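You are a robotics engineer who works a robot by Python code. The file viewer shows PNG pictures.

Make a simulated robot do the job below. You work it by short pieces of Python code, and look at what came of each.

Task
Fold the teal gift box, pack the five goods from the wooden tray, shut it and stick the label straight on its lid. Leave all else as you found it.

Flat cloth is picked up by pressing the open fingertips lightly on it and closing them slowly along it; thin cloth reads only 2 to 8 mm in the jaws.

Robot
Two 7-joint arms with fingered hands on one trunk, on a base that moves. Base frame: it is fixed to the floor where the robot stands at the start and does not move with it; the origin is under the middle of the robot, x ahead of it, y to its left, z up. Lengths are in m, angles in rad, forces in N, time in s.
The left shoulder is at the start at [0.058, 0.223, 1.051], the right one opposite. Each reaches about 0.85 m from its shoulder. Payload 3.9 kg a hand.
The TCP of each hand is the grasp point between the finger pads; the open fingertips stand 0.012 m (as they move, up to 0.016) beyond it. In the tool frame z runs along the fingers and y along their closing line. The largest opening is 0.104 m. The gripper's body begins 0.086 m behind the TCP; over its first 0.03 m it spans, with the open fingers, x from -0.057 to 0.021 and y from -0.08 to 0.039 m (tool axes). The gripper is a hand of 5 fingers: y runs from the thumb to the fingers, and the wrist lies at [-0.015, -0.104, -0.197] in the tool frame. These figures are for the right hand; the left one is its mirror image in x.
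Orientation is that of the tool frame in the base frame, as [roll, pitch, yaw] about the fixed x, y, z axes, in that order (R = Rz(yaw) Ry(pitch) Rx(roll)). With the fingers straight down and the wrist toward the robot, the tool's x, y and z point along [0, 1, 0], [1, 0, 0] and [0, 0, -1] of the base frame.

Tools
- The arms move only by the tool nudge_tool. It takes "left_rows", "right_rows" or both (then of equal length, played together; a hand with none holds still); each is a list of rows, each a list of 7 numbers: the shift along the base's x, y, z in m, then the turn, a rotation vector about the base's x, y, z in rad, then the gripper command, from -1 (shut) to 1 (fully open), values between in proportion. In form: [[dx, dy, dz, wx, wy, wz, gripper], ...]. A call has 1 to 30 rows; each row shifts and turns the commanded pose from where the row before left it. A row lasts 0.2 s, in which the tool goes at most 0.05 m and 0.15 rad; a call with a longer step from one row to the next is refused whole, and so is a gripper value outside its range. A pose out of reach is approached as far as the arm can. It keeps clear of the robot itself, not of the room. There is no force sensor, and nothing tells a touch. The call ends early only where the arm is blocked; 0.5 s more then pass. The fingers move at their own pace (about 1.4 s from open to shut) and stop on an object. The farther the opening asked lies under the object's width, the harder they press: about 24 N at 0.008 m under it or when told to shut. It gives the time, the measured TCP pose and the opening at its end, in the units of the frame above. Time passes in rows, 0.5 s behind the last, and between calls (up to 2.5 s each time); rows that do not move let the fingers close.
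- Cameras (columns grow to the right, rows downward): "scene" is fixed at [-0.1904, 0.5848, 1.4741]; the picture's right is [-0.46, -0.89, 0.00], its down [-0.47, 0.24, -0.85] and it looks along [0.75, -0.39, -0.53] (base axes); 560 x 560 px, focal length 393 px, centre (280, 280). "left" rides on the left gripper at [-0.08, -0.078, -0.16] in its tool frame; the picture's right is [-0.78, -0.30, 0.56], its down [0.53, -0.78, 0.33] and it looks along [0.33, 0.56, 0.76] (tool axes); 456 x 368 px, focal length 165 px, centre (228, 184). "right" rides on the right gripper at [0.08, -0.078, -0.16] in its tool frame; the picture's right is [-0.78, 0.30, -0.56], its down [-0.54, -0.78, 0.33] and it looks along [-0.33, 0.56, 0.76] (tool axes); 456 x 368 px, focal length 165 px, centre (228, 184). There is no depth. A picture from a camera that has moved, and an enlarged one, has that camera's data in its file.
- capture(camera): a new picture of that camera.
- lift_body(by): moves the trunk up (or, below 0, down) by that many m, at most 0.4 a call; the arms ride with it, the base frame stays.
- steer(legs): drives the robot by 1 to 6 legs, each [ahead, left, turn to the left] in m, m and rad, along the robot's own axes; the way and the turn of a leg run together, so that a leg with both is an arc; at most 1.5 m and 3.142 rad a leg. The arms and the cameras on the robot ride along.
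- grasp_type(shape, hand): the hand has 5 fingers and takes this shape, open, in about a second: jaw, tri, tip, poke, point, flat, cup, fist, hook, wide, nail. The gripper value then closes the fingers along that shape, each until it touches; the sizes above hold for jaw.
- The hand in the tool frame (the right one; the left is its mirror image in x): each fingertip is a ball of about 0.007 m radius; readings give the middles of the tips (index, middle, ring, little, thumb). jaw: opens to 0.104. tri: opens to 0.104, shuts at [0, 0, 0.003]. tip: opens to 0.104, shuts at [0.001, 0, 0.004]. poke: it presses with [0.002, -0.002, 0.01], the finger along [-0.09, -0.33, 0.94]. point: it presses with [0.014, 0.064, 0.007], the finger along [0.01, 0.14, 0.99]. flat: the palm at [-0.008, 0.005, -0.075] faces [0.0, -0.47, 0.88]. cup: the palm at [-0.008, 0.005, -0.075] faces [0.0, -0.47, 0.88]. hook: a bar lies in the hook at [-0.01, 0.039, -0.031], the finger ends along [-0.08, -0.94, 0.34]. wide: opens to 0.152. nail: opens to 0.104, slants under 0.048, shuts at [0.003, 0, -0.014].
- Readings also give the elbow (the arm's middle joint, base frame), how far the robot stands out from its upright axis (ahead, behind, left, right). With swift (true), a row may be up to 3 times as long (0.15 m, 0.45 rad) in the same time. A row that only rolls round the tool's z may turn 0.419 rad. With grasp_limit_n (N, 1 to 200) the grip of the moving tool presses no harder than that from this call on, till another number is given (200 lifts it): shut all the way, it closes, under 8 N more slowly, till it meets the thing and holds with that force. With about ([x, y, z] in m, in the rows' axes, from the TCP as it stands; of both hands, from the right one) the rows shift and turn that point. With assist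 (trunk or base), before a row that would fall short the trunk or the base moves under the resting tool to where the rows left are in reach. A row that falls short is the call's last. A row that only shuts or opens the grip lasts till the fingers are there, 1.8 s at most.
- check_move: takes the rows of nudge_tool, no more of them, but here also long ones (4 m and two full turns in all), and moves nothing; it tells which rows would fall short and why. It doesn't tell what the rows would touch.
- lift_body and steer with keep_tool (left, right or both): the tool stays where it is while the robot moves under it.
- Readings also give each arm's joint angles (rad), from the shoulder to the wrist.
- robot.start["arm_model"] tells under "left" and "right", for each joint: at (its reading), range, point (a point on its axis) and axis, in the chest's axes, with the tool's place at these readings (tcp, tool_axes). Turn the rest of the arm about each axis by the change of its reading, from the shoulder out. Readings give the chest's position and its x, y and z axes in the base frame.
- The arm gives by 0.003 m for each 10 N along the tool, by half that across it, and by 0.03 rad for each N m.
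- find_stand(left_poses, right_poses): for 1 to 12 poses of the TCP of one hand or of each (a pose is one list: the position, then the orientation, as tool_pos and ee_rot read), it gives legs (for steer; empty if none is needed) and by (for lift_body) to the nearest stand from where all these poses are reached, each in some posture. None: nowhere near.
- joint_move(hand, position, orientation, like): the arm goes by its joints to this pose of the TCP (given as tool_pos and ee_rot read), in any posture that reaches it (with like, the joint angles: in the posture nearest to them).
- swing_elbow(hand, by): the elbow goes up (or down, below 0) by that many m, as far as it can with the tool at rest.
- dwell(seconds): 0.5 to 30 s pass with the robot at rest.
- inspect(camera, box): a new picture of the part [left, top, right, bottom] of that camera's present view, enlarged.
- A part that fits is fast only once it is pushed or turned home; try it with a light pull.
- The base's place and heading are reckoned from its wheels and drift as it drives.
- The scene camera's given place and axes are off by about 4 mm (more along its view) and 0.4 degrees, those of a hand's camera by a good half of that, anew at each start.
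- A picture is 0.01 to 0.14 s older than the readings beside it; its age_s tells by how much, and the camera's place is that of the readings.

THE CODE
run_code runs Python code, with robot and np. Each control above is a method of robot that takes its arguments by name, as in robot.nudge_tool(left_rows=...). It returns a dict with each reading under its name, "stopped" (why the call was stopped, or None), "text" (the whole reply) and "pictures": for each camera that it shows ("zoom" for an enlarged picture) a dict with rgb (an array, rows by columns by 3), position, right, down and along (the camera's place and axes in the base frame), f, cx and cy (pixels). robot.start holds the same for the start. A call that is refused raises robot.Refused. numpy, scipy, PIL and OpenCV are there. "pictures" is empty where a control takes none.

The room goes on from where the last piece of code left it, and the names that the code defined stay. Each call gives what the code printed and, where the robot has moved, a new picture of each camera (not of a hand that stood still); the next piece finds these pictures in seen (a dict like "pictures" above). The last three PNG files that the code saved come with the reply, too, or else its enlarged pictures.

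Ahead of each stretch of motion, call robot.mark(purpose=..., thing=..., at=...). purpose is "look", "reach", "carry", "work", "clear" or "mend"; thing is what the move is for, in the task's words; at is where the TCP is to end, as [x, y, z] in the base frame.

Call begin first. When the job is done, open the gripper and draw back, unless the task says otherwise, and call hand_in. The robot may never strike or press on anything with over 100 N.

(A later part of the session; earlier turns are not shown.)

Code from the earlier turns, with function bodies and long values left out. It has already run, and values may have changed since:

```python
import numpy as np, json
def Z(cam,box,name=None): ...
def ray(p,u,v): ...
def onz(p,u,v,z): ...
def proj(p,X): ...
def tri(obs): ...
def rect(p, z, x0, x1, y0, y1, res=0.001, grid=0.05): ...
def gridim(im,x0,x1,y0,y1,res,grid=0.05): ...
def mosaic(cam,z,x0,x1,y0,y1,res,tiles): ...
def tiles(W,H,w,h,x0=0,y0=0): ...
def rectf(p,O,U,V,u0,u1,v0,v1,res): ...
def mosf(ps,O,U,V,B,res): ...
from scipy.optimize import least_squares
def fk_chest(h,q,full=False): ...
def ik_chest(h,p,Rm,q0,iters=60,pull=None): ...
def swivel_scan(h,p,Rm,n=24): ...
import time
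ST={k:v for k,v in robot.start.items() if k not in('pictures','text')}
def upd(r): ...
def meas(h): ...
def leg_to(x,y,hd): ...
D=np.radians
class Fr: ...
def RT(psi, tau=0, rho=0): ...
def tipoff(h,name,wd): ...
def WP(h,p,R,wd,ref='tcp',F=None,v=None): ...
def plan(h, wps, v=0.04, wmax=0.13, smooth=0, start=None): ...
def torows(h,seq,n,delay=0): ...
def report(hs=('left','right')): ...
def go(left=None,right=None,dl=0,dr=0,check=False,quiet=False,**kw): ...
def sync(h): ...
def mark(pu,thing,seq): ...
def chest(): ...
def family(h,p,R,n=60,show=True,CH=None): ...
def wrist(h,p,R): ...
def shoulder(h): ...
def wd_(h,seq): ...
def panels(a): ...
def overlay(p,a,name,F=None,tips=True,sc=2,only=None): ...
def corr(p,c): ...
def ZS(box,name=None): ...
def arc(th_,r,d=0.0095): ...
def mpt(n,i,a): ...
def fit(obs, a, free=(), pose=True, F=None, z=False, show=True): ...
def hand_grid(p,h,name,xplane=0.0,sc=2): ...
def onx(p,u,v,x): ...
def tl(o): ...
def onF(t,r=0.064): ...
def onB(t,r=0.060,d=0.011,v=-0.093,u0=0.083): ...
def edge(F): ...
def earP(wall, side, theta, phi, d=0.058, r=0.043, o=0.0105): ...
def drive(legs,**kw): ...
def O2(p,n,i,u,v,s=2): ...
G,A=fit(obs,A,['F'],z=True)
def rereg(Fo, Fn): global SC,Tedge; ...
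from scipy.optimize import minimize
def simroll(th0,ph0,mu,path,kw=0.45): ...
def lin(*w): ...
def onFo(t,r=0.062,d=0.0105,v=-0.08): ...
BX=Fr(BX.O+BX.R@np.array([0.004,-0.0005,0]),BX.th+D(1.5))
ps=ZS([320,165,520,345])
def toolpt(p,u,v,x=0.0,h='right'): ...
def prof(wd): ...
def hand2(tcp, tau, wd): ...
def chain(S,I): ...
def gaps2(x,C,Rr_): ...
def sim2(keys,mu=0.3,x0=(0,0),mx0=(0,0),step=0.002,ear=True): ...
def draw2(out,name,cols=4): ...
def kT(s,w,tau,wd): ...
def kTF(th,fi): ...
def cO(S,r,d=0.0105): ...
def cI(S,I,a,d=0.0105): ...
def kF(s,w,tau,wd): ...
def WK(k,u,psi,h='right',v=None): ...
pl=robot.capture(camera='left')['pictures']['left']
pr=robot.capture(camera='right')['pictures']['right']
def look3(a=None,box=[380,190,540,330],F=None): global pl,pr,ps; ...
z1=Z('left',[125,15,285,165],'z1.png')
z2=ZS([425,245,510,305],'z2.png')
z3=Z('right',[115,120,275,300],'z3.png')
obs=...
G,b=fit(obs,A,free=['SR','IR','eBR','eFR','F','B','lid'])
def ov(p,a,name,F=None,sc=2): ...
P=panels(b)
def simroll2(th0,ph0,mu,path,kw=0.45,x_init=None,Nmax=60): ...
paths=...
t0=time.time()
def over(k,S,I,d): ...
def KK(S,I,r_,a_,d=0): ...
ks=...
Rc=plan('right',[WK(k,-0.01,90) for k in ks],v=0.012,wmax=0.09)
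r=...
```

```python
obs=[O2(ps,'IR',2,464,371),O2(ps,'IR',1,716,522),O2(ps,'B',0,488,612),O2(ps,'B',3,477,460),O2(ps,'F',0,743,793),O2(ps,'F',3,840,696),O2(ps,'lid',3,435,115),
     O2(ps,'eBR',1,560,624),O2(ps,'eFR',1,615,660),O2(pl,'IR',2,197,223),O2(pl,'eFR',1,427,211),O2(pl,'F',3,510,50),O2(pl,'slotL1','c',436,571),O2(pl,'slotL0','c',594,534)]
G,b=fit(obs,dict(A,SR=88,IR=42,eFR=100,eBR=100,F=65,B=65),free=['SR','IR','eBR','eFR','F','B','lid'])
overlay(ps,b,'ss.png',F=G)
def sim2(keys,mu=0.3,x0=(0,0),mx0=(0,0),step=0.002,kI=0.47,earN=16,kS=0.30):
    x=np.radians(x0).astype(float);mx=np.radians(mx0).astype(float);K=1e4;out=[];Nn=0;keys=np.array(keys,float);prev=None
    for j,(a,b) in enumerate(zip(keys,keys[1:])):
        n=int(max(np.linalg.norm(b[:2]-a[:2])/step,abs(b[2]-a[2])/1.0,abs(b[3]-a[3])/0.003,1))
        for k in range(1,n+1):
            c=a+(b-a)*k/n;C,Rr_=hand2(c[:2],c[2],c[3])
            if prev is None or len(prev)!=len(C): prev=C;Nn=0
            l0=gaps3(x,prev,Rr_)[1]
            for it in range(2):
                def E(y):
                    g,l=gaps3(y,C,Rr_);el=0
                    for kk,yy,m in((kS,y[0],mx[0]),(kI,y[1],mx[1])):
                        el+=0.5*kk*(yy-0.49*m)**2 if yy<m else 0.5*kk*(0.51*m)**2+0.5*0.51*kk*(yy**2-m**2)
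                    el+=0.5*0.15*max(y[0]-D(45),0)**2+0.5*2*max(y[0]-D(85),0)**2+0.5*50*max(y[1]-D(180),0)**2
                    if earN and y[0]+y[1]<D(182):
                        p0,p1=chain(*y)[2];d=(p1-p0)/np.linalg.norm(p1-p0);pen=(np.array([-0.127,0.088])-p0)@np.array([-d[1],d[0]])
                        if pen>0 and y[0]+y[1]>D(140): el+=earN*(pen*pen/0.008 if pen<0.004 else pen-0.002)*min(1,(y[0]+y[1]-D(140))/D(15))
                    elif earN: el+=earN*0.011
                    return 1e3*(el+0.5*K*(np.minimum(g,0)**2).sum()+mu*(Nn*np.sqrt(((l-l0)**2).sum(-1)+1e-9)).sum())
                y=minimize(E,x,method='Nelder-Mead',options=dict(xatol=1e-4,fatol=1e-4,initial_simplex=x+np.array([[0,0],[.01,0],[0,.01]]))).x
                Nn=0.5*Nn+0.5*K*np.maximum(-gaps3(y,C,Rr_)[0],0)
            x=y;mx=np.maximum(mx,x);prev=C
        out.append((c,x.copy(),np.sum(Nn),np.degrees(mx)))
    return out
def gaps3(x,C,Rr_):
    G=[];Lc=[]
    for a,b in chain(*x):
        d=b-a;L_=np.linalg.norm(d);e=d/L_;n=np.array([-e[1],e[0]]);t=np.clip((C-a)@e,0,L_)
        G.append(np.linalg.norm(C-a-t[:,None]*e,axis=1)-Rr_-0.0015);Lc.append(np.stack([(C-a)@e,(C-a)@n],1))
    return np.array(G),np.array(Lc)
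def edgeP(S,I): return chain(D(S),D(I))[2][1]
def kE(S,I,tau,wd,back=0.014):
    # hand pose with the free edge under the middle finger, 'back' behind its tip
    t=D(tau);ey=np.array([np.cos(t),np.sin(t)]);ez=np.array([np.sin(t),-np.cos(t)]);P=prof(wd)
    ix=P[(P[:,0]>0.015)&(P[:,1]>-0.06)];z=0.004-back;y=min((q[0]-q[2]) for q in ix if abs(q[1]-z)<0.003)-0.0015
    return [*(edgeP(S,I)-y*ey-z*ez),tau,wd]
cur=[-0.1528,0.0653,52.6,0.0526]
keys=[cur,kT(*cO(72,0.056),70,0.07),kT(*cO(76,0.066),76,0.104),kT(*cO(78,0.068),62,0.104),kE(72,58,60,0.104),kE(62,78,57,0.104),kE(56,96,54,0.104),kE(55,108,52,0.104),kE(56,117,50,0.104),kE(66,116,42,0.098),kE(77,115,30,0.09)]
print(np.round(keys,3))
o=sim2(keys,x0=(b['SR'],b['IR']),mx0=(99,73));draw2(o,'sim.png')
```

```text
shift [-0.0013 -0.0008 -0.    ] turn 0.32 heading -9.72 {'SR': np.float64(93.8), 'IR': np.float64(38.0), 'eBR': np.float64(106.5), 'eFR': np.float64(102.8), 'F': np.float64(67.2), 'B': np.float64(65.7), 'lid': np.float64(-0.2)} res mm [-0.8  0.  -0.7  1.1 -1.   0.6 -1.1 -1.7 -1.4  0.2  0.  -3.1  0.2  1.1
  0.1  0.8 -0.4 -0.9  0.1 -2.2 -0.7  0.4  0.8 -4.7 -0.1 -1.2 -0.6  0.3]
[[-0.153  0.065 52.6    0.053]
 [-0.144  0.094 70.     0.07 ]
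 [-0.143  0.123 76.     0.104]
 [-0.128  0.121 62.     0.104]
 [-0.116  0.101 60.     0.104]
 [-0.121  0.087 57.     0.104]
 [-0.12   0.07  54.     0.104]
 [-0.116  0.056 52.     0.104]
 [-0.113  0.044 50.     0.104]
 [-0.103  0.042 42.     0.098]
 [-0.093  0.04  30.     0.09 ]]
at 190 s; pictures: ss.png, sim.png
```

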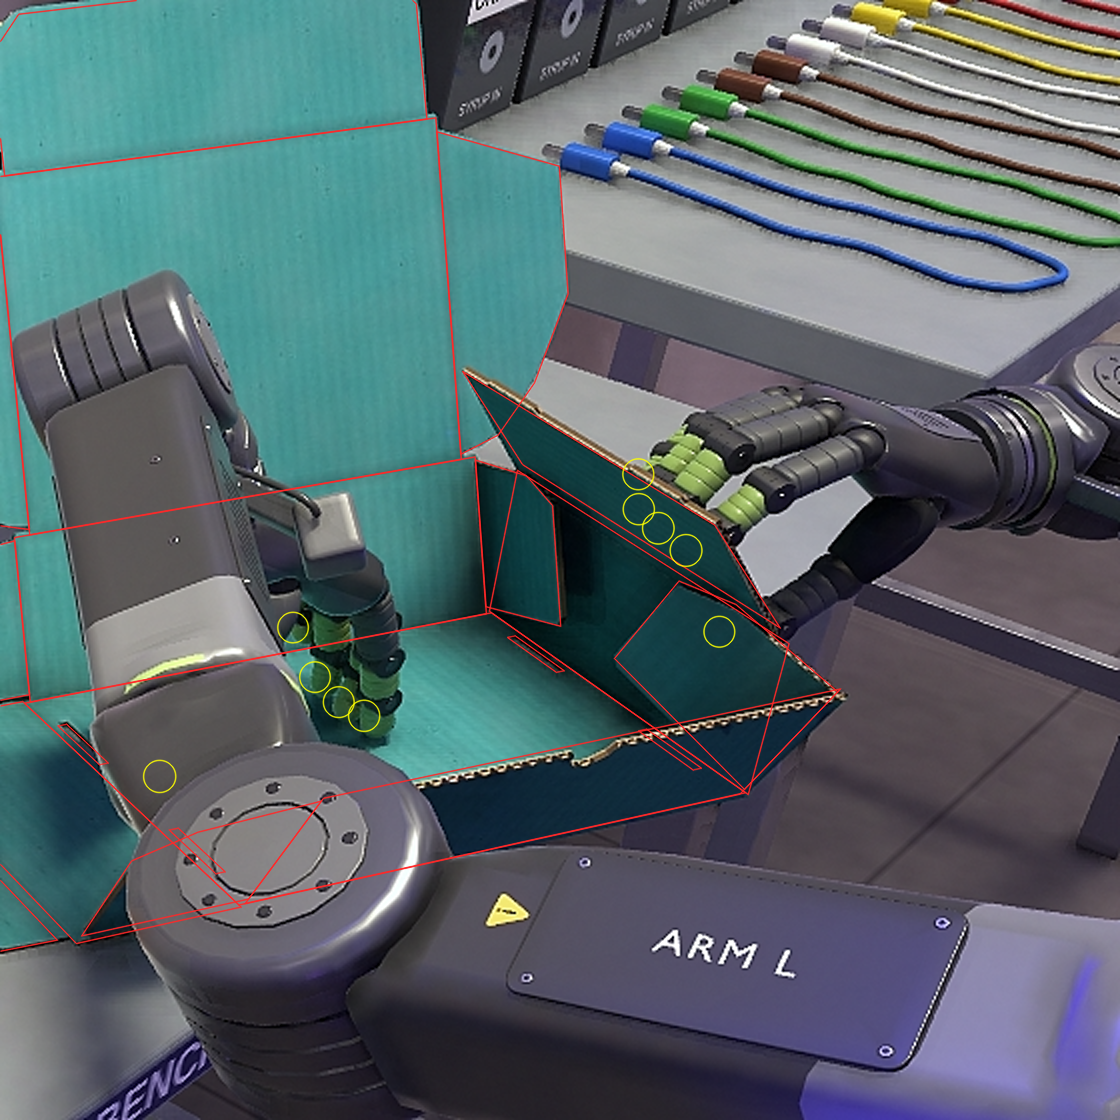

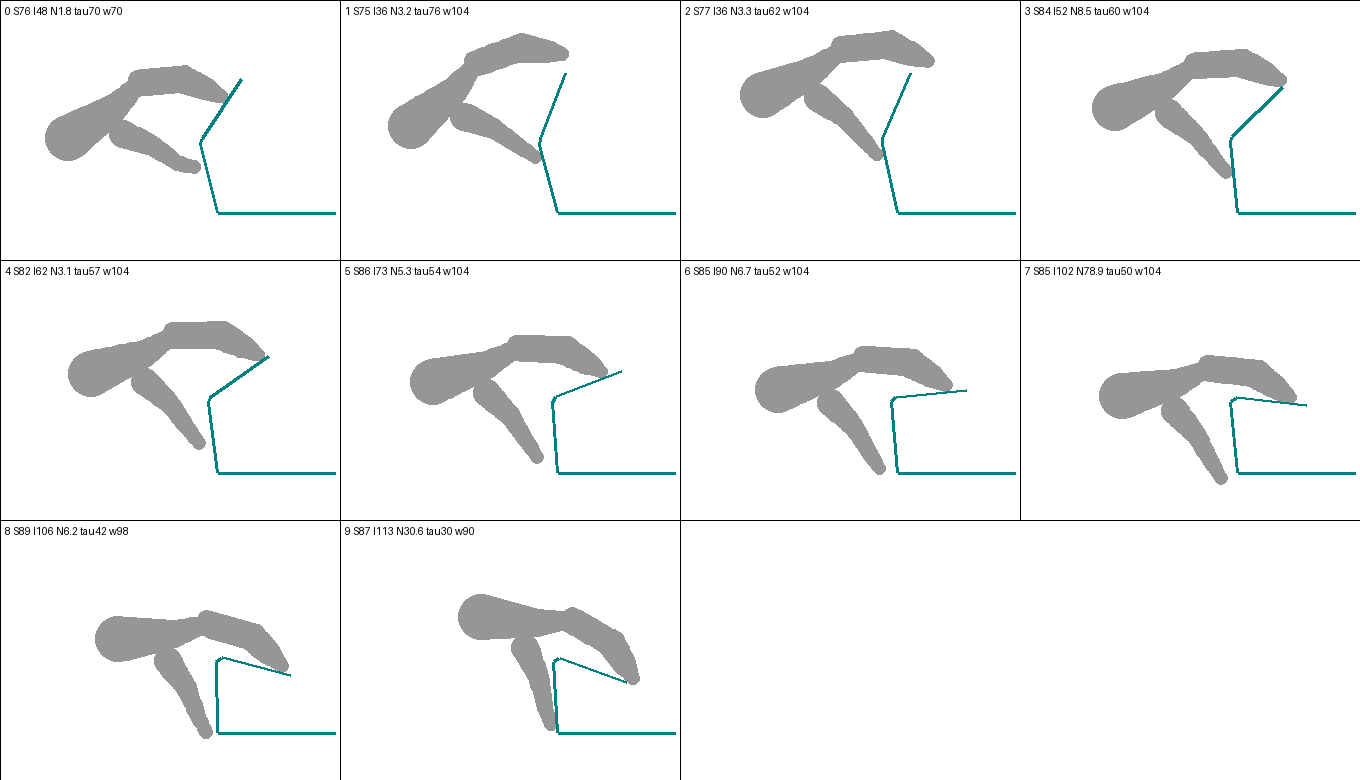

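```python
def kET(S,I,r_,back=0.014,d=0.0105):
    th=cO(S,r_,d)
    def f(x):
        a=kE(S,I,x[0],np.clip(x[1],0.0,0.104),back);b_=kT(*th,x[0],x[1]);return (np.array(a[:2])-b_[:2])*1e3
    s=least_squares(f,[50,0.08],x_scale=[1,0.001],diff_step=0.02);return kT(*th,s.x[0],s.x[1])
keys=[cur,kT(*cO(70,0.058),72,0.075),kT(*cO(74,0.066),74,0.104),kT(*cO(74,0.068),60,0.104),kET(70,52,0.058,0.02),kET(63,72,0.054,0.02),kET(56,92,0.05,0.018),kET(55,106,0.042,0.016),kET(56,117,0.038,0.014),kET(66,116,0.045,0.012),kET(77,115,0.05,0.01)]
print(np.round(keys,3))
o=sim2(keys,x0=(94,38),mx0=(99,73));draw2(o,'sim.png')
```

```text
[[-0.153  0.065 52.6    0.053]
 [-0.147  0.097 72.     0.075]
 [-0.143  0.121 74.     0.104]
 [-0.13   0.118 60.     0.104]
 [-0.126  0.105 54.981  0.107]
 [-0.125  0.092 48.188  0.104]
 [-0.126  0.079 42.381  0.098]
 [-0.121  0.066 37.762  0.091]
 [-0.118  0.056 31.224  0.084]
 [-0.111  0.058 18.781  0.083]
 [-0.102  0.058  6.699  0.084]]
at 190 s; pictures: sim.png
```

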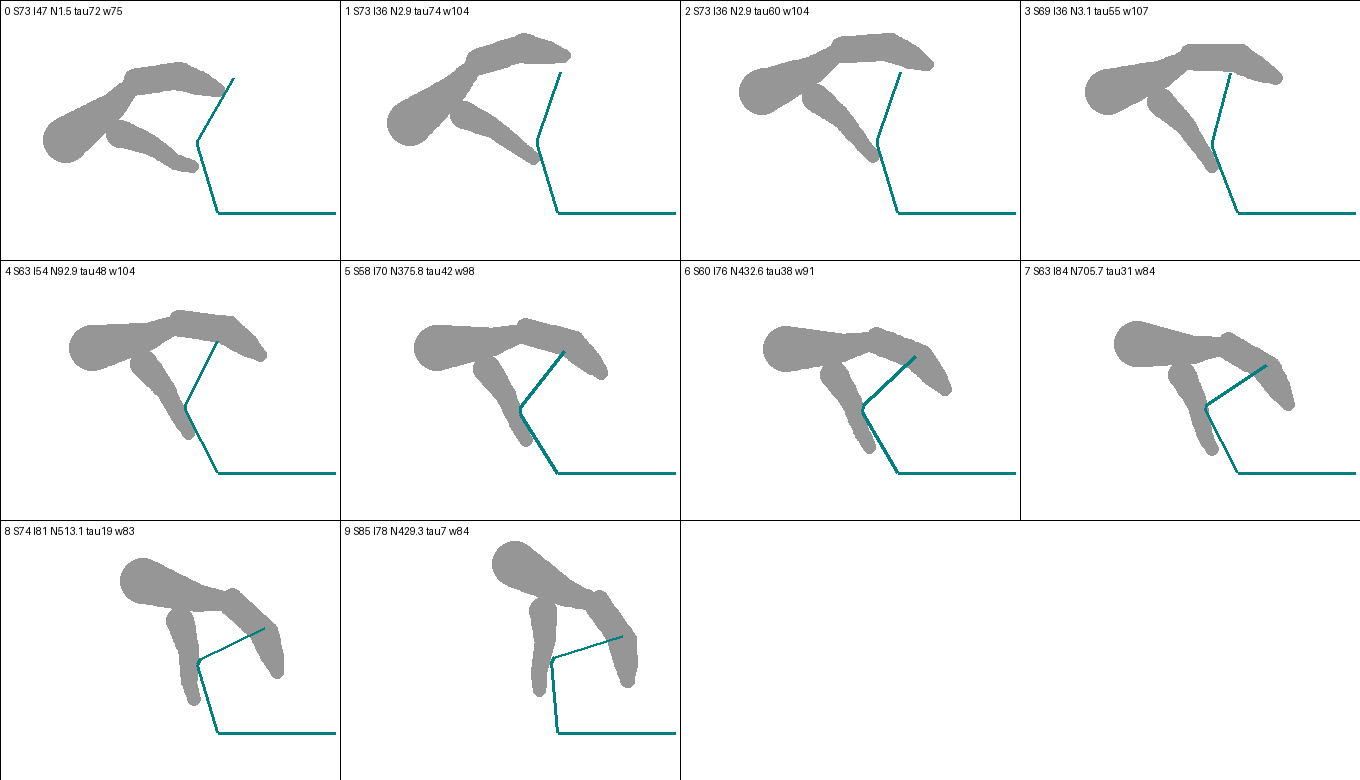

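```python
def simC(keys,mu=0.35,mue=None,x0=(94,38,65,104),mx0=(99,73),kI=0.47,step=0.0015,F0=64,verbose=False):
    # keys: rows of (finger s, finger w, thumb s, thumb w)
    mue=mue or mu;x=np.r_[np.radians(x0),0,0];mx=np.radians(mx0).astype(float);keys=np.array(keys,float);K=3e4;Kh=2500;Fr_=D(F0)
    V=np.array([(0.0,0.0745),(0.054,0.071),(0.078,0.059),(0.078,0.004)])
    def pts(y,C):
        t,f=y[2],y[3];d,r=C[:,0],C[:,1]
        return np.stack([0.083+r*np.cos(t)-d*np.sin(f)*np.sin(t),-0.128-d*np.cos(f),0.003+r*np.sin(t)+d*np.sin(f)*np.cos(t)],1)
    def cp(y):
        Pp=pts(y,V);t0=np.clip((Pp[0,0]-0.081)/(Pp[0,0]-Pp[1,0]),0,1);t1=np.clip((Pp[1,0]-0.081)/(Pp[1,0]-Pp[2,0]),0,1)
        c1=V[1]*(1-t1)+V[2]*t1;return np.array([V[0]*(1-t0)+V[1]*t0 if t0<1 else c1,c1,V[2],V[3]])
    def con(y,c,C):
        an=np.array([y[0],y[0]+y[1]/2,y[0]+y[1]]);E=np.stack([-np.cos(an),np.sin(an)],1);Nn=np.stack([np.sin(an),np.cos(an)],1)
        h=np.array([-0.129,0.003]);H=np.array([h,h+0.0775*E[0],h+0.0775*E[0]+0.006*E[1]])
        P=pts(y,C);rel=P[None,:,1:]-H[:,None];g=(rel*Nn[:,None]).sum(-1).ravel();l=np.stack([np.broadcast_to(P[:,0],(3,4)),(rel*E[:,None]).sum(-1)],-1).reshape(-1,2)
        f=c[:2]+y[4:6]-H[2];t=c[2:]+y[4:6]-H[0];af=f@E[2]
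        gf=np.linalg.norm(f-np.clip(af,0,0.0755)*E[2])-0.0105 if f@Nn[2]<0 else f@-Nn[2]-0.0105
        return np.r_[g,gf,-t@Nn[0]-0.0105],np.vstack([l,[0,af],[0,t@E[0]]])
    out=[];N=np.zeros(14);prev=keys[0];M=np.r_[np.full(12,mue),mu,mu];Kk=np.r_[np.full(12,2*K),K,K]
    for a,b in zip(keys,keys[1:]):
        n=int(max(np.abs(b-a).max()/step,1))
        for k in range(1,n+1):
            c=a+(b-a)*k/n;C=cp(x);l0=con(x,prev,C)[1];y=x.copy();sl=np.full(14,1e-3)
            for it in range(8):
                def res(y):
                    g=con(y,c,cp(y))[0];l=con(y,c,C)[1];r=[]
                    for kk,yy,m in((0.30,y[0],mx[0]),(kI,y[1],mx[1])):
                        r.append(np.sqrt(kk)*(yy-0.49*m) if yy<m else np.sqrt(kk*(0.51*m)**2+0.51*kk*(yy**2-m**2)))
                    return np.r_[r,np.sqrt(0.9)*(y[2]-Fr_),np.sqrt(0.25)*(y[3]-D(64)),10*max(y[3]-D(132),0),np.sqrt(Kh)*y[4:6],np.sqrt(Kk)*np.minimum(g,0),(np.sqrt(M*N/sl)[:,None]*(l-l0)).ravel()]
                y=least_squares(res,y,x_scale=[1,1,1,1,.05,.05],max_nfev=8,method='trf').x
                N=0.5*N+0.5*Kk*np.maximum(-con(y,c,cp(y))[0],0);sl=np.maximum(np.linalg.norm(con(y,c,C)[1]-l0,axis=1),2e-5)
            x=y;mx=np.maximum(mx,x[:2]);prev=c
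        out.append([*np.degrees(x[:4]),con(x,c,C)[1][12,1]*1e3,N[12],N[13],N[:12].sum()/2,x[4]*1e3,x[5]*1e3])
    return np.array(out)
def kk(f,S,r_=0.055): return [*f,*cO(S,r_)]
# replay of what was done, to compare with the pictures
done=[kk(cI(76,20,0.036),60),kk(cI(84,28,0.056),84),kk(cI(89,45,0.061),89),kk(cI(90,62,0.061),90),kk(cI(90,80,0.059),90),kk(cI(90,98,0.057),90),
      kk(cI(90,64,0.047,0.0085),90),kk(cI(73,66,0.047,0.0085),73),kk(cI(57,80,0.047,0.0085),57),kk(cI(54,95,0.047,0.0065),54),kk(cI(54,111,0.047,0.0035),54)]
t0=time.time()
for mu,kI in((0.3,0.47),(0.45,0.47),(0.3,0.3)):
    o=simC(done,mu=mu,kI=kI,x0=(76,20,63,84),mx0=(76,20),step=0.003);print(mu,kI,'  S I F phi a f thumb ear dx dw');print(np.round(o).astype(int))
print(time.time()-t0)
```

```text
0.3 0.47   S I F phi a f thumb ear dx dw
[[ 84  28  63  86  56   2   0   1  -1   0]
 [ 89  43  64  94  61   3   0   2  -1   1]
 [ 91  59  65 100  61   5   0   4  -1   2]
 [ 90  76  68 105  60   9   0   9   0   4]
 [ 92  89  74 112  58  17   0  18   2   7]
 [ 88  66  72  93  49   4   3   2  -2   2]
 [ 77  60  65  83  43   3   0   1  -1   1]
 [ 72  55  64  80  30   3   0   0  -1   1]
 [ 80  54  63  84  16   6   0   1  -1   2]
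 [ 94  40  65 102  -5   9   0   2  -2   2]]
0.45 0.47   S I F phi a f thumb ear dx dw
[[ 84  27  63  86  56   2   0   1  -1   0]
 [ 90  41  63  96  60   3   0   2  -1   0]
 [ 92  57  64 102  60   5   0   5  -1   2]
 [ 92  72  67 108  59  12   0  14   1   5]
 [ 97  79  70 119  53  25   0  31   4  10]
 [ 88  65  67  98  49   5   3   2  -2   3]
 [ 79  56  65  84  42   4   0   1  -1   1]
 [ 74  49  65  82  29   3   0   0  -1   1]
 [ 82  47  64  85  15   6   0   1  -1   2]
 [ 94  33  65 100  -2  10   0   1  -2   3]]
0.3 0.3   S I F phi a f thumb ear dx dw
[[ 83  30  63  86  56   1   2   1  -1   0]
 [ 87  47  64  92  62   2   2   2  -2   0]
 [ 89  63  66  98  62   4   0   4  -1   1]
 [ 89  78  69 104  60   8   1   9  -1   3]
 [ 91  92  75 111  58  15   3  18   1   6]
 [ 88  67  74  91  48   3   5   2  -2   2]
 [ 73  67  64  81  47   2   0   0  -1   1]
 [ 67  66  64  77  36   3   0   0  -1   1]
 [ 67  81  65  78  30   8   0   1  -1   3]
 [ 68  95  70  87  30  28   0  11  -1  11]]
38.25624895095825
at 190 s; pictures: none, as the robot has not moved
```

```python
def tryp(mu,kI=0.47,Sl=48):
    p=[[-0.13,0.088,-0.171,0.036],kk((-0.125,0.125),65),kk((-0.095,0.125),80),kk((-0.082,0.105),85),kk((-0.085,0.094),80),kk((-0.11,0.094),66),kk((-0.13,0.093),55),kk((-0.142,0.090),Sl),kk((-0.142,0.083),Sl),kk((-0.14,0.075),Sl),kk((-0.125,0.075),58),kk((-0.105,0.072),72),kk((-0.095,0.062),82)]
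    o=simC(p,mu=mu,kI=kI,step=0.003);print(mu,kI,'  S I F phi a f thumb ear dx dw');print(np.round(o).astype(int))
for mu in(0.35,0.45,0.55): tryp(mu)
```

```text
0.35 0.47   S I F phi a f thumb ear dx dw
[[ 80  45  65  84  42   2   0   1  -1   0]
 [ 88  53  65  94  51   3   0   3  -1   1]
 [ 90  73  67 103  49  11   0   8   0   5]
 [ 89  82  70 105  45  19   0  17   1   8]
 [ 75  89  71  87  40  22   0  13   0   9]
 [ 65  96  73  80  34  15   0   3   0   6]
 [ 57  99  72  76  34  16   0   2  -1   7]
 [ 55 101  73  76  34  29   0   8  -2  12]
 [ 55 106  76  80  33  47  11  14  -3  16]
 [ 65 112  82  98  33  36   0  10  -1  14]
 [ 80 125  84  88  34  15   0   3   1   6]
 [ 85 133  79  88  39  13   0   3   2   5]]
0.45 0.47   S I F phi a f thumb ear dx dw
[[ 80  45  65  84  42   2   0   1  -1   0]
 [ 89  52  65  95  50   3   0   3  -1   1]
 [ 90  71  67 104  49  12   0  12   0   5]
 [ 90  78  68 106  45  23   0  24   2  10]
 [ 78  82  68  88  38  27   0  20   1  12]
 [ 68  90  69  80  32  20   0   6   0   9]
 [ 59  97  71  76  31  17   0   2  -1   7]
 [ 58  98  71  76  31  31   0   9  -2  13]
 [ 57  99  71  76  31  49   0  17  -4  20]
 [ 68  99  71  94  31  51   0  18  -1  21]
 [ 83  99  76 119  31  50   0  18   3  20]
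 [ 91 100  81 132  31  63   0  25   4  25]]
0.55 0.47   S I F phi a f thumb ear dx dw
[[ 80  45  64  85  41   1   0   1  -1   0]
 [ 89  51  64  96  49   3   0   3  -1   1]
 [ 91  69  66 104  49  14   0  16   1   6]
 [ 91  75  67 105  45  26   0  33   3  12]
 [ 80  78  66  88  39  31   0  29   2  14]
 [ 68  88  68  80  32  22   0   8   0  10]
 [ 59  96  70  76  32  18   0   3  -1   8]
 [ 58  97  70  75  32  32   0  11  -2  14]
 [ 58  98  70  75  32  50   0  19  -3  21]
 [ 68  97  69  93  32  53   0  20  -1  22]
 [ 83  97  73 117  32  52   0  20   3  21]
 [ 92  97  79 132  32  65   0  27   6  26]]
at 190 s; pictures: none, as the robot has not moved
```

```python
def hand3(h,wd):
    I_=lambda ys:np.interp(wd,[0,0.05,0.075,0.104],ys);y=wd/2
    ch={'thumb':[(0,-(y+0.0075),0.0025,0.007),(0,I_([-0.021,-0.039,-0.046,-0.0525]),-0.017,0.0085),(0.001,I_([-0.03,-0.034,-0.036,-0.04]),-0.05,0.011),(0.002,-0.035,-0.085,0.015)],
     'index':[(0.006,y+0.0065,0.0035,0.007),(0.007,I_([0.016,0.033,0.041,0.052]),-0.016,0.008),(0.009,I_([0.024,0.035,0.039,0.046]),-0.044,0.0085),(0.012,0.018,-0.09,0.01)],
     'middle':[(-0.011,y+0.007,0.004,0.007),(-0.011,I_([0.021,0.041,0.050,0.062]),-0.014,0.008),(-0.01,I_([0.036,0.048,0.053,0.062]),-0.043,0.0085),(-0.008,0.026,-0.09,0.01)],
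     'ring':[(-0.028,y+0.008,0.0,0.007),(-0.028,I_([0.021,0.041,0.050,0.062]),-0.018,0.008),(-0.028,I_([0.034,0.046,0.051,0.06]),-0.046,0.0085),(-0.028,0.022,-0.092,0.01)],
     'little':[(-0.042,y+0.008,I_([-0.012,-0.013,-0.014,-0.019]),0.007),(-0.044,I_([0.02,0.036,0.044,0.052]),-0.032,0.0075),(-0.045,I_([0.026,0.035,0.04,0.044]),-0.055,0.008),(-0.047,0.013,-0.095,0.01)],
     'palm1':[(0.005,0.01,-0.098,0.015),(0.0,-0.045,-0.125,0.02)],'palm2':[(-0.018,0.012,-0.098,0.015),(-0.016,-0.045,-0.125,0.02)],'palm3':[(-0.042,0.005,-0.1,0.015),(-0.032,-0.045,-0.125,0.02)],
     'wrist':[(-0.015,-0.065,-0.145,0.032),(-0.015,-0.104,-0.197,0.04)],'cam':[(0.02,-0.095,-0.185,0.008),(0.08,-0.08,-0.165,0.008),(0.0801,-0.08,-0.166,0.018)]}
    P=[];nm=[]
    for k,c in ch.items():
        c=np.array(c)
        for a,b in zip(c,c[1:]):
            n=max(1,int(np.linalg.norm((b-a)[:3])/0.005))
            for i in range(n+1): P.append(a+(b-a)*i/n);nm.append(k)
    P=np.array(P)
    if h=='left': P[:,0]*=-1
    return P,np.array(nm)
def polyd(X,V):
    n=np.cross(V[1]-V[0],V[2]-V[0]);n/=np.linalg.norm(n);dz=(X-V[0])@n;ins=np.ones(len(X),bool);de=np.full(len(X),9.)
    for a,b in zip(V,np.roll(V,-1,0)):
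        e=b-a;ins&=(np.cross(e,X-a)@n)>=0;t=np.clip((X-a)@e/(e@e),0,1);de=np.minimum(de,np.linalg.norm(X-a-t[:,None]*e,axis=1))
    return np.where(ins,np.abs(dz),de)
def solids(a):
    P=panels(a);P0=panels({});out={}
    for k,V in P.items():
        if k.startswith('slot'): continue
        n=np.cross(V[1]-V[0],V[2]-V[0]);n/=np.linalg.norm(n);s=np.sign(np.cross(P0[k][1]-P0[k][0],P0[k][2]-P0[k][0])[2]);out[k]=V-0.0015*s*n
    return out
def hpts(h,s,F=None):
    F=F or BX;P,nm=hand3(h,s[2]);return F.b(s[0]+P[:,:3]@s[1].T),P[:,3],nm
def clr(h,s,a,lim=0.008,F=None,table=True):
    X,r_,nm=hpts(h,s,F);o={}
    for k,V in solids(a).items():
        d=polyd(X,V)-r_-0.0015
        for n in set(nm[d<lim]): o[n+'-'+k]=int(round(d[nm==n].min()*1e3))
    if table:
        e0,e1=edge(F or BX);d=np.where(X[:,0]>e0+e1*X[:,1]-r_,X[:,2]-r_,1)
        for n in set(nm[d<lim]): o[n+'-table']=int(round(d[nm==n].min()*1e3))
    return o
def clrs(h,seq,a,lim=0.008,F=None):
    for i,s in enumerate(seq):
        print(i,np.round((F or BX).b(s[0]),3),round(np.linalg.norm(wrist(h,s[0],s[1])-shoulder(h)),3),clr(h,s,a(i) if callable(a) else a,lim,F))
def tips(h,s,F=None):
    return {k:np.round((F or BX).b(s[0]+s[1]@tipoff(h,k,s[2])),3) for k in('thumb','index','middle','ring')}
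A.update(b);Ar=dict(A,SR=50,IR=36,eFR=66,eBR=66,F=65,B=65,lid=2)
for ps_,ta,ro in((-35,20,-45),(-30,18,-40),(-25,18,-50),(-40,18,-45)):
    R_=RT(ps_,ta,ro);s0=WP('left',[0.025,0.16,0.0105],R_,0.104,'thumb')
    ix=tips('left',s0)['index'];v0=0.16+0.115-ix[1]
    s0=WP('left',[0.025+0.133-ix[0],v0,0.0105],R_,0.104,'thumb');print(ps_,ta,ro,tips('left',s0),clr('left',s0,Ar),round(np.linalg.norm(wrist('left',*s0[:2])-shoulder('left')),3))
    print([ (np.round(q,2),round(m,2)) for q,e,m in family('left',s0[0],s0[1],n=12,show=False) if m>0.2][:3])
```

```text
-35 20 -45 {'thumb': array([0.028, 0.159, 0.01 ]), 'index': array([0.133, 0.115, 0.043]), 'middle': array([0.14 , 0.124, 0.03 ]), 'ring': array([0.148, 0.136, 0.021])} {'index-eBL': 0, 'index-fL': 3, 'thumb-SL': 0, 'thumb-table': 3} 0.623
[(array([ 1.31,  0.23, -0.27,  0.45,  1.5 , -1.33, -0.58]), np.float64(0.42)), (array([ 1.33,  0.07,  0.5 ,  0.45,  0.74, -1.49, -0.66]), np.float64(0.42)), (array([ 1.35,  0.04,  0.65,  0.45,  0.59, -1.52, -0.69]), np.float64(0.42))]
-30 18 -40 {'thumb': array([0.026, 0.155, 0.01 ]), 'index': array([0.133, 0.115, 0.042]), 'middle': array([0.14 , 0.125, 0.03 ]), 'ring': array([0.147, 0.139, 0.023])} {'index-B': 6, 'middle-eBL': 7, 'index-eBL': -2, 'index-fL': -1, 'thumb-SL': 0, 'thumb-table': 3} 0.601
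[(array([ 1.19,  0.27, -0.29,  0.75,  1.42, -1.26, -0.41]), np.float64(0.67)), (array([ 1.21, -0.01,  0.46,  0.75,  0.69, -1.52, -0.56]), np.float64(0.4)), (array([ 1.24, -0.05,  0.6 ,  0.75,  0.56, -1.55, -0.61]), np.float64(0.35))]
-25 18 -50 {'thumb': array([0.021, 0.141, 0.01 ]), 'index': array([0.133, 0.115, 0.038]), 'middle': array([0.138, 0.124, 0.025]), 'ring': array([0.144, 0.137, 0.014])} {'thumb-base': 6, 'index-eBL': -6, 'palm2-eBL': 8, 'ring-eBL': -2, 'little-eBL': 7, 'middle-eBL': -2, 'thumb-SL': 0, 'thumb-table': 3, 'ring-table': 7} 0.597
[(array([ 1.11,  0.24, -0.17,  0.8 ,  1.39, -1.25, -0.28]), np.float64(0.64)), (array([ 1.17, -0.04,  0.54,  0.8 ,  0.71, -1.51, -0.44]), np.float64(0.36)), (array([ 1.21, -0.1 ,  0.73,  0.8 ,  0.53, -1.56, -0.5 ]), np.float64(0.31))]
-40 18 -45 {'thumb': array([0.033, 0.171, 0.01 ]), 'index': array([0.133, 0.115, 0.04 ]), 'middle': array([0.141, 0.123, 0.028]), 'ring': array([0.15 , 0.135, 0.018])} {'index-eBL': 4, 'index-fL': 6, 'thumb-SL': 0, 'thumb-table': 3} 0.65
[]
at 190 s; pictures: none, as the robot has not moved
```

```python
Rr=plan('right',[WP('right',[-0.012,-0.20,0.085],RT(82,52),0.07),WP('right',[-0.035,-0.255,0.095],RT(62,46),0.104)],v=0.03,smooth=1)
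L=plan('left',[WP('left',[0.008,0.065,0.04],RT(-78,0),0.104),WP('left',[0.0,0.135,0.115],RT(-45,10,-22),0.104)],v=0.035,smooth=1)
clrs('right',Rr[2:],Ar);clrs('left',L,Ar)
r=go(L,Rr,dl=2,check=True)
print({k:ST[k] for k in ST if 'stand' in k or 'robot' in k})
print(leg_to(-0.066,-0.235,-0.19))
```

```text
0 [-0.02  -0.219  0.088] 0.454 {'middle-IR': -6, 'index-IR': -7, 'ring-IR': 0}
1 [-0.027 -0.237  0.092] 0.425 {'index-IR': 4}
2 [-0.035 -0.255  0.095] 0.397 {}
0 [0.007 0.066 0.032] 0.563 {}
1 [0.007 0.076 0.051] 0.561 {}
2 [0.005 0.088 0.064] 0.559 {}
3 [0.004 0.099 0.077] 0.556 {}
4 [0.003 0.111 0.09 ] 0.553 {}
5 [0.001 0.123 0.102] 0.549 {}
6 [-0.     0.135  0.115] 0.545 {}
9 rows: every row is in reach
left fingertips at the last pose, as now bent (base frame): [[0.566, -0.256, 0.926], [0.579, -0.248, 0.918], [0.593, -0.239, 0.914], [0.607, -0.221, 0.926], [0.499, -0.165, 0.906]]
right fingertips at the last pose, as now bent (base frame): [[0.444, -0.563, 0.916], [0.457, -0.572, 0.917], [0.469, -0.583, 0.919], [0.475, -0.599, 0.929], [0.419, -0.603, 0.869]]
{'robot x, y, heading': [-0.0758, -0.3419, -0.001], 'stands out': [0.671, 0.424, 0.392, 0.473]}
[-0.00043874704470085653, 0.10750731082136171, -0.189]
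at 192 s; pictures: scene
```

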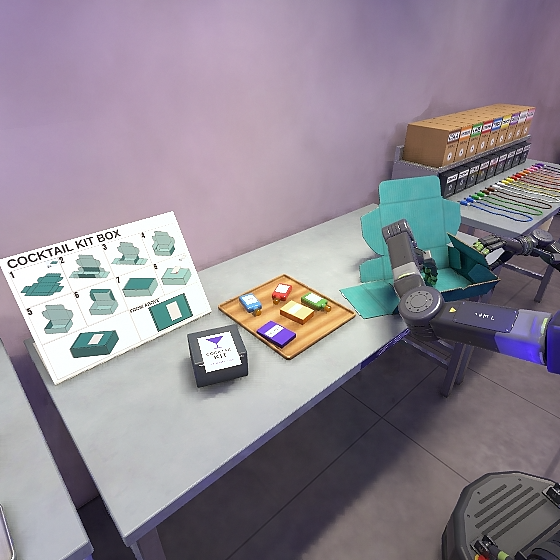

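```python
mark('mend','right side wall of the teal gift box',Rr)
r=go(L,Rr,dl=2)
r=drive([leg_to(-0.066,-0.235,-0.19)]);report()
A=dict(Ar);look3()
```

```text
left tcp [-0.0019  0.1342  0.1167] err mm [-1.9 -0.8  1.7] rot deg [-0.1  0.2  0.3] w 0.1009 elbow [-0.323  0.333  0.166] q [1.375, 0.572, -0.773, 1.208, 1.7, -1.375, -0.311]
    idx [0.0371 0.0931 0.1262] mid [0.049  0.1019 0.1178] thumb [-0.0464  0.1715  0.1051]
right tcp [-0.0356 -0.2559  0.0964] err mm [-0.6 -0.9  1.4] rot deg [-0.1  0.1 -0. ] w 0.098 elbow [-0.388 -0.577  0.081] q [0.326, 0.997, -0.047, 1.92, 2.04, -0.71, -0.923]
    idx [-0.021  -0.2159  0.1358] mid [-0.005  -0.223   0.1362] thumb [-0.0553 -0.2931  0.0523]
t 194.6 chest [-0.0559, -0.3436, 1.0579]
base [-0.0631 -0.2363 -0.181 ]
left tcp [0.0228 0.1362 0.1161] err mm [0. 0. 0.] rot deg [0. 0. 0.] w 0.1009 elbow [-0.257  0.387  0.167] q [1.377, 0.571, -0.773, 1.206, 1.7, -1.375, -0.314]
    idx [0.0536 0.0886 0.1256] mid [0.0668 0.0951 0.1171] thumb [-0.0141  0.1811  0.1045]
right tcp [-0.0799 -0.2428  0.0958] err mm [0. 0. 0.] rot deg [0. 0. 0.] w 0.098 elbow [-0.487 -0.495  0.078] q [0.328, 0.997, -0.047, 1.92, 2.04, -0.71, -0.923]
    idx [-0.0583 -0.206   0.1352] mid [-0.0438 -0.2159  0.1356] thumb [-0.1059 -0.2757  0.0517]
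t 196.2 chest [-0.047, -0.2391, 1.0583]
at 196 s; pictures: scene, right, left, ll.png, rr.png, ss.png
```

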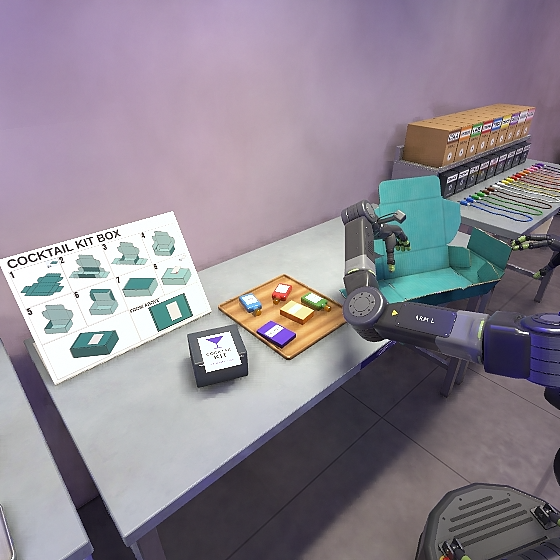

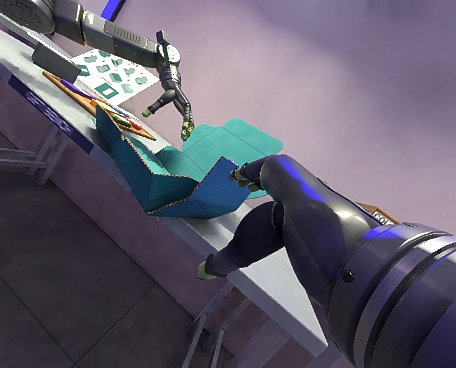

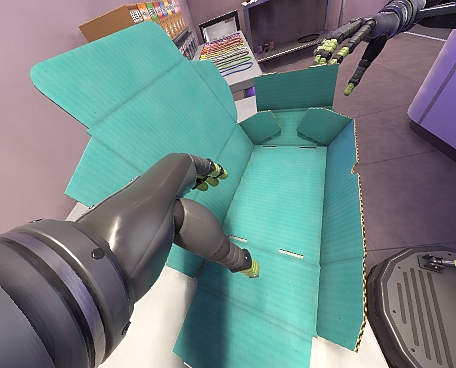

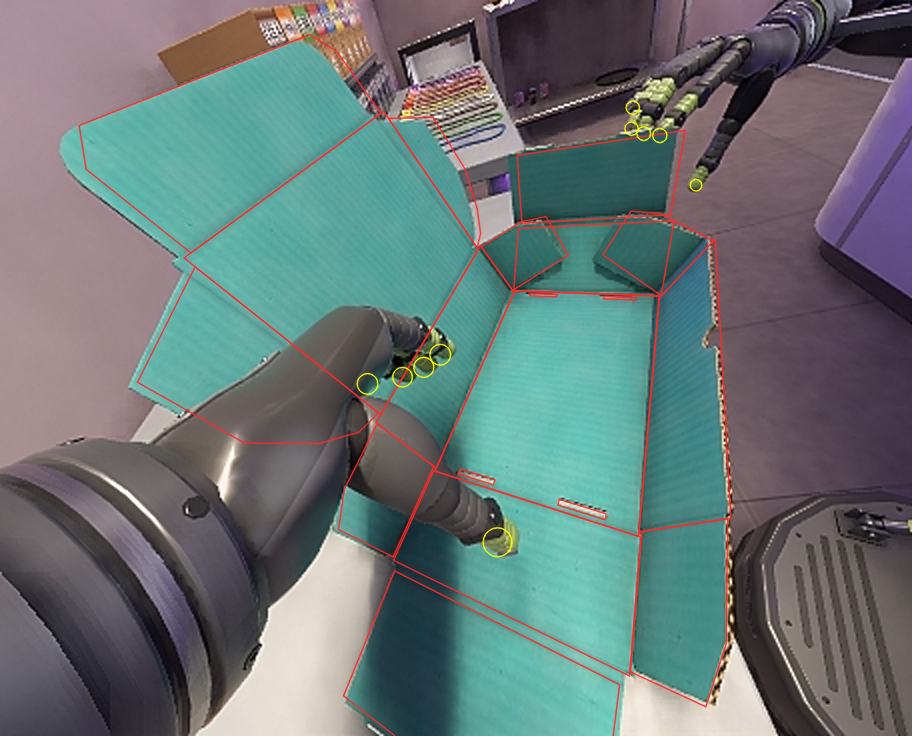

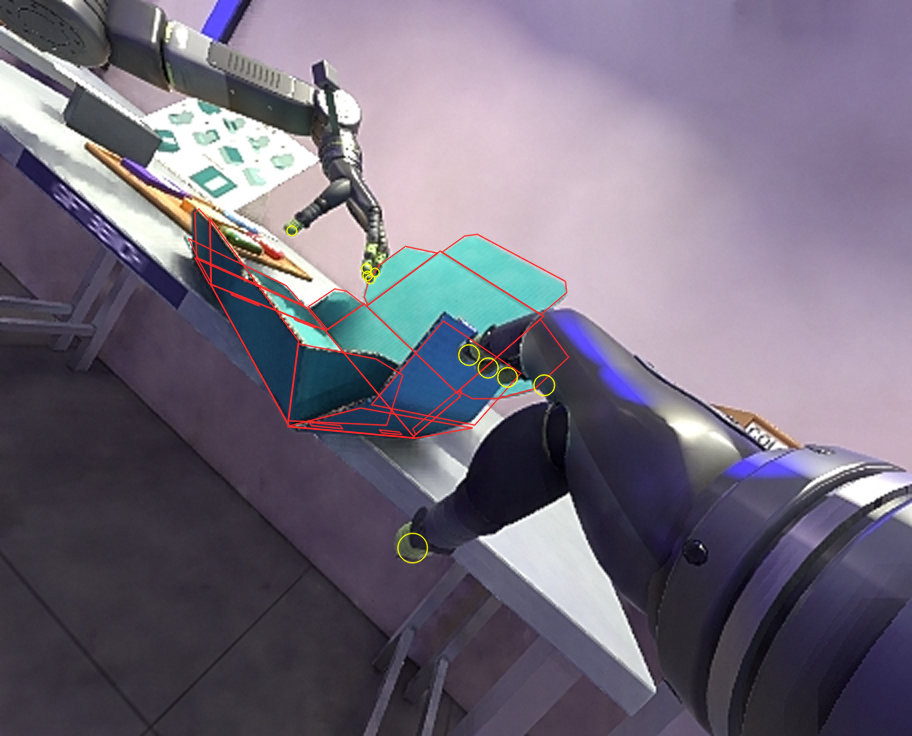

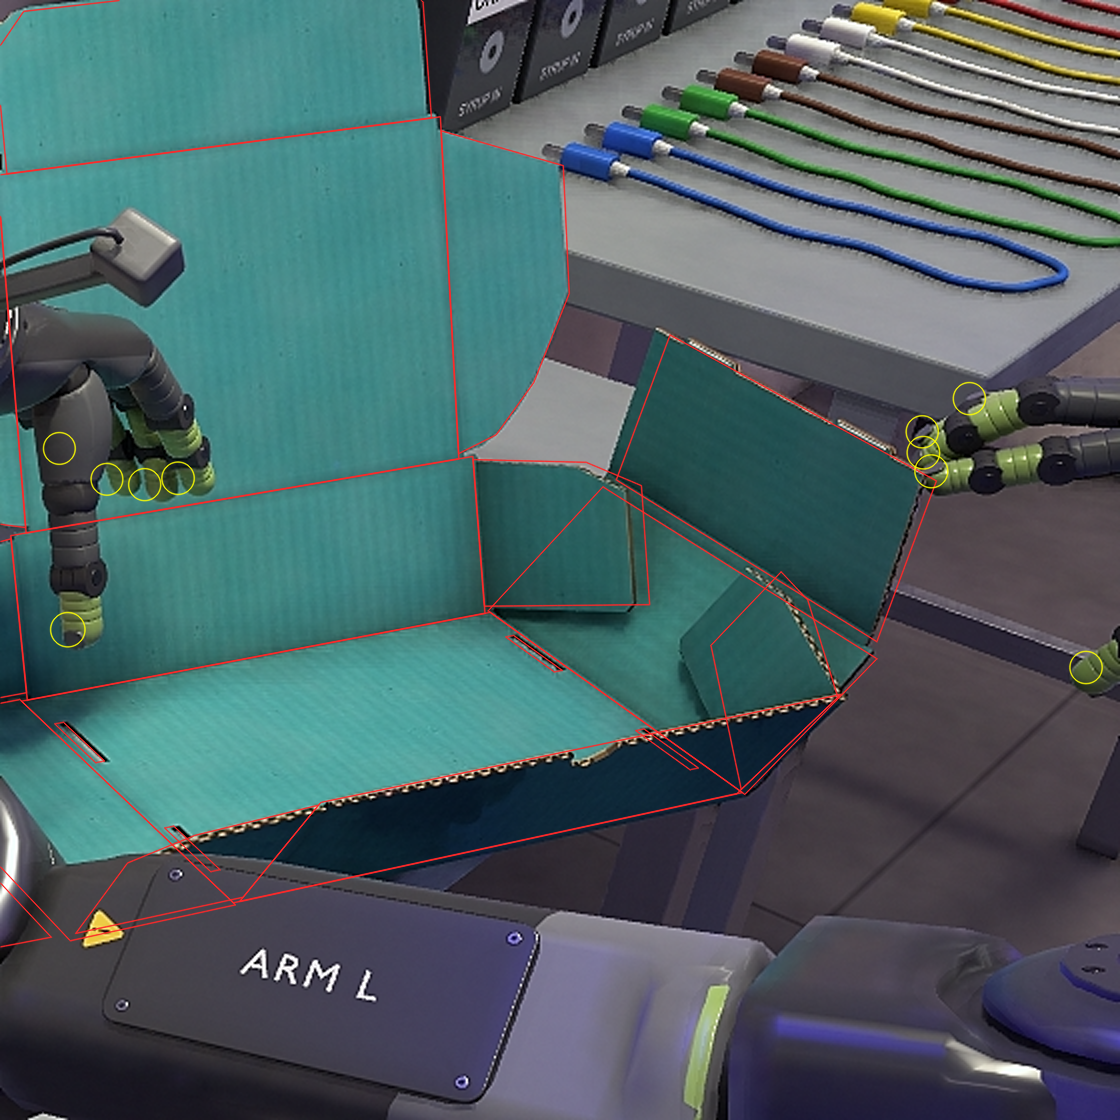

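```python
obs=[O2(pl,'slotL1','c',476,477),O2(pl,'slotL0','c',582,509),O2(pl,'slotR1','c',540,294),O2(pl,'slotR0','c',617,297),O2(pl,'B',0,511,291),O2(pl,'F',0,658,294),O2(pl,'F',1,639,533),O2(pl,'eFL',1,633,674),
     O2(pl,'IR',2,510,155),O2(pl,'IR',1,676,134),O2(pl,'eFR',1,595,262),O2(pl,'eBR',1,563,263),O2(pl,'F',3,710,240),O2(pl,'F',2,728,518),O2(pl,'lid',2,180,258),O2(pl,'fL',4,131,387),O2(pl,'eBL',1,391,558),
     O2(pr,'F',3,302,344),O2(pr,'F',0,291,424),O2(pr,'IR',1,444,314),O2(pr,'eFL',2,194,209)]
G,b=fit(obs,A,free=['SR','IR','eBR','eFR','F','B','lid'])
rereg(BX,G);BX=G;A.update(b);ps=ZS([380,190,540,330]);overlay(ps,A,'ss.png');overlay(pl,A,'ll.png')
print(np.round(BX.b(shoulder('left')),3),np.round(BX.b(shoulder('right')),3),edge(BX))
```

```text
shift [0.0015 0.0008 0.    ] turn 0.76 heading -9.28 {'SR': np.float64(52.1), 'IR': np.float64(37.2), 'eBR': np.float64(85.4), 'eFR': np.float64(77.2), 'F': np.float64(65.1), 'B': np.float64(61.5), 'lid': np.float64(8.4)} res mm [-0.8  0.7 -0.6  0.2 -0.1  1.6 -0.7  0.9 -0.1  2.2 -2.7  3.5 -0.1 -1.3
 -0.3 -1.2  0.9  2.   3.5 -2.8 -1.9 -1.3  0.5  0.1  0.4 -1.7  1.3 -0.8
  0.6  0.8  1.5 -0.1  1.3  1.2  0.5 -0.9  0.1  0.1 -1.5  0.9 -0.6  3.6]
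[-0.526  0.233  0.252] [-0.535 -0.213  0.253] (np.float64(-0.06378116658538374), np.float64(-0.4373744403852049))
at 196 s; pictures: ss.png, ll.png
```

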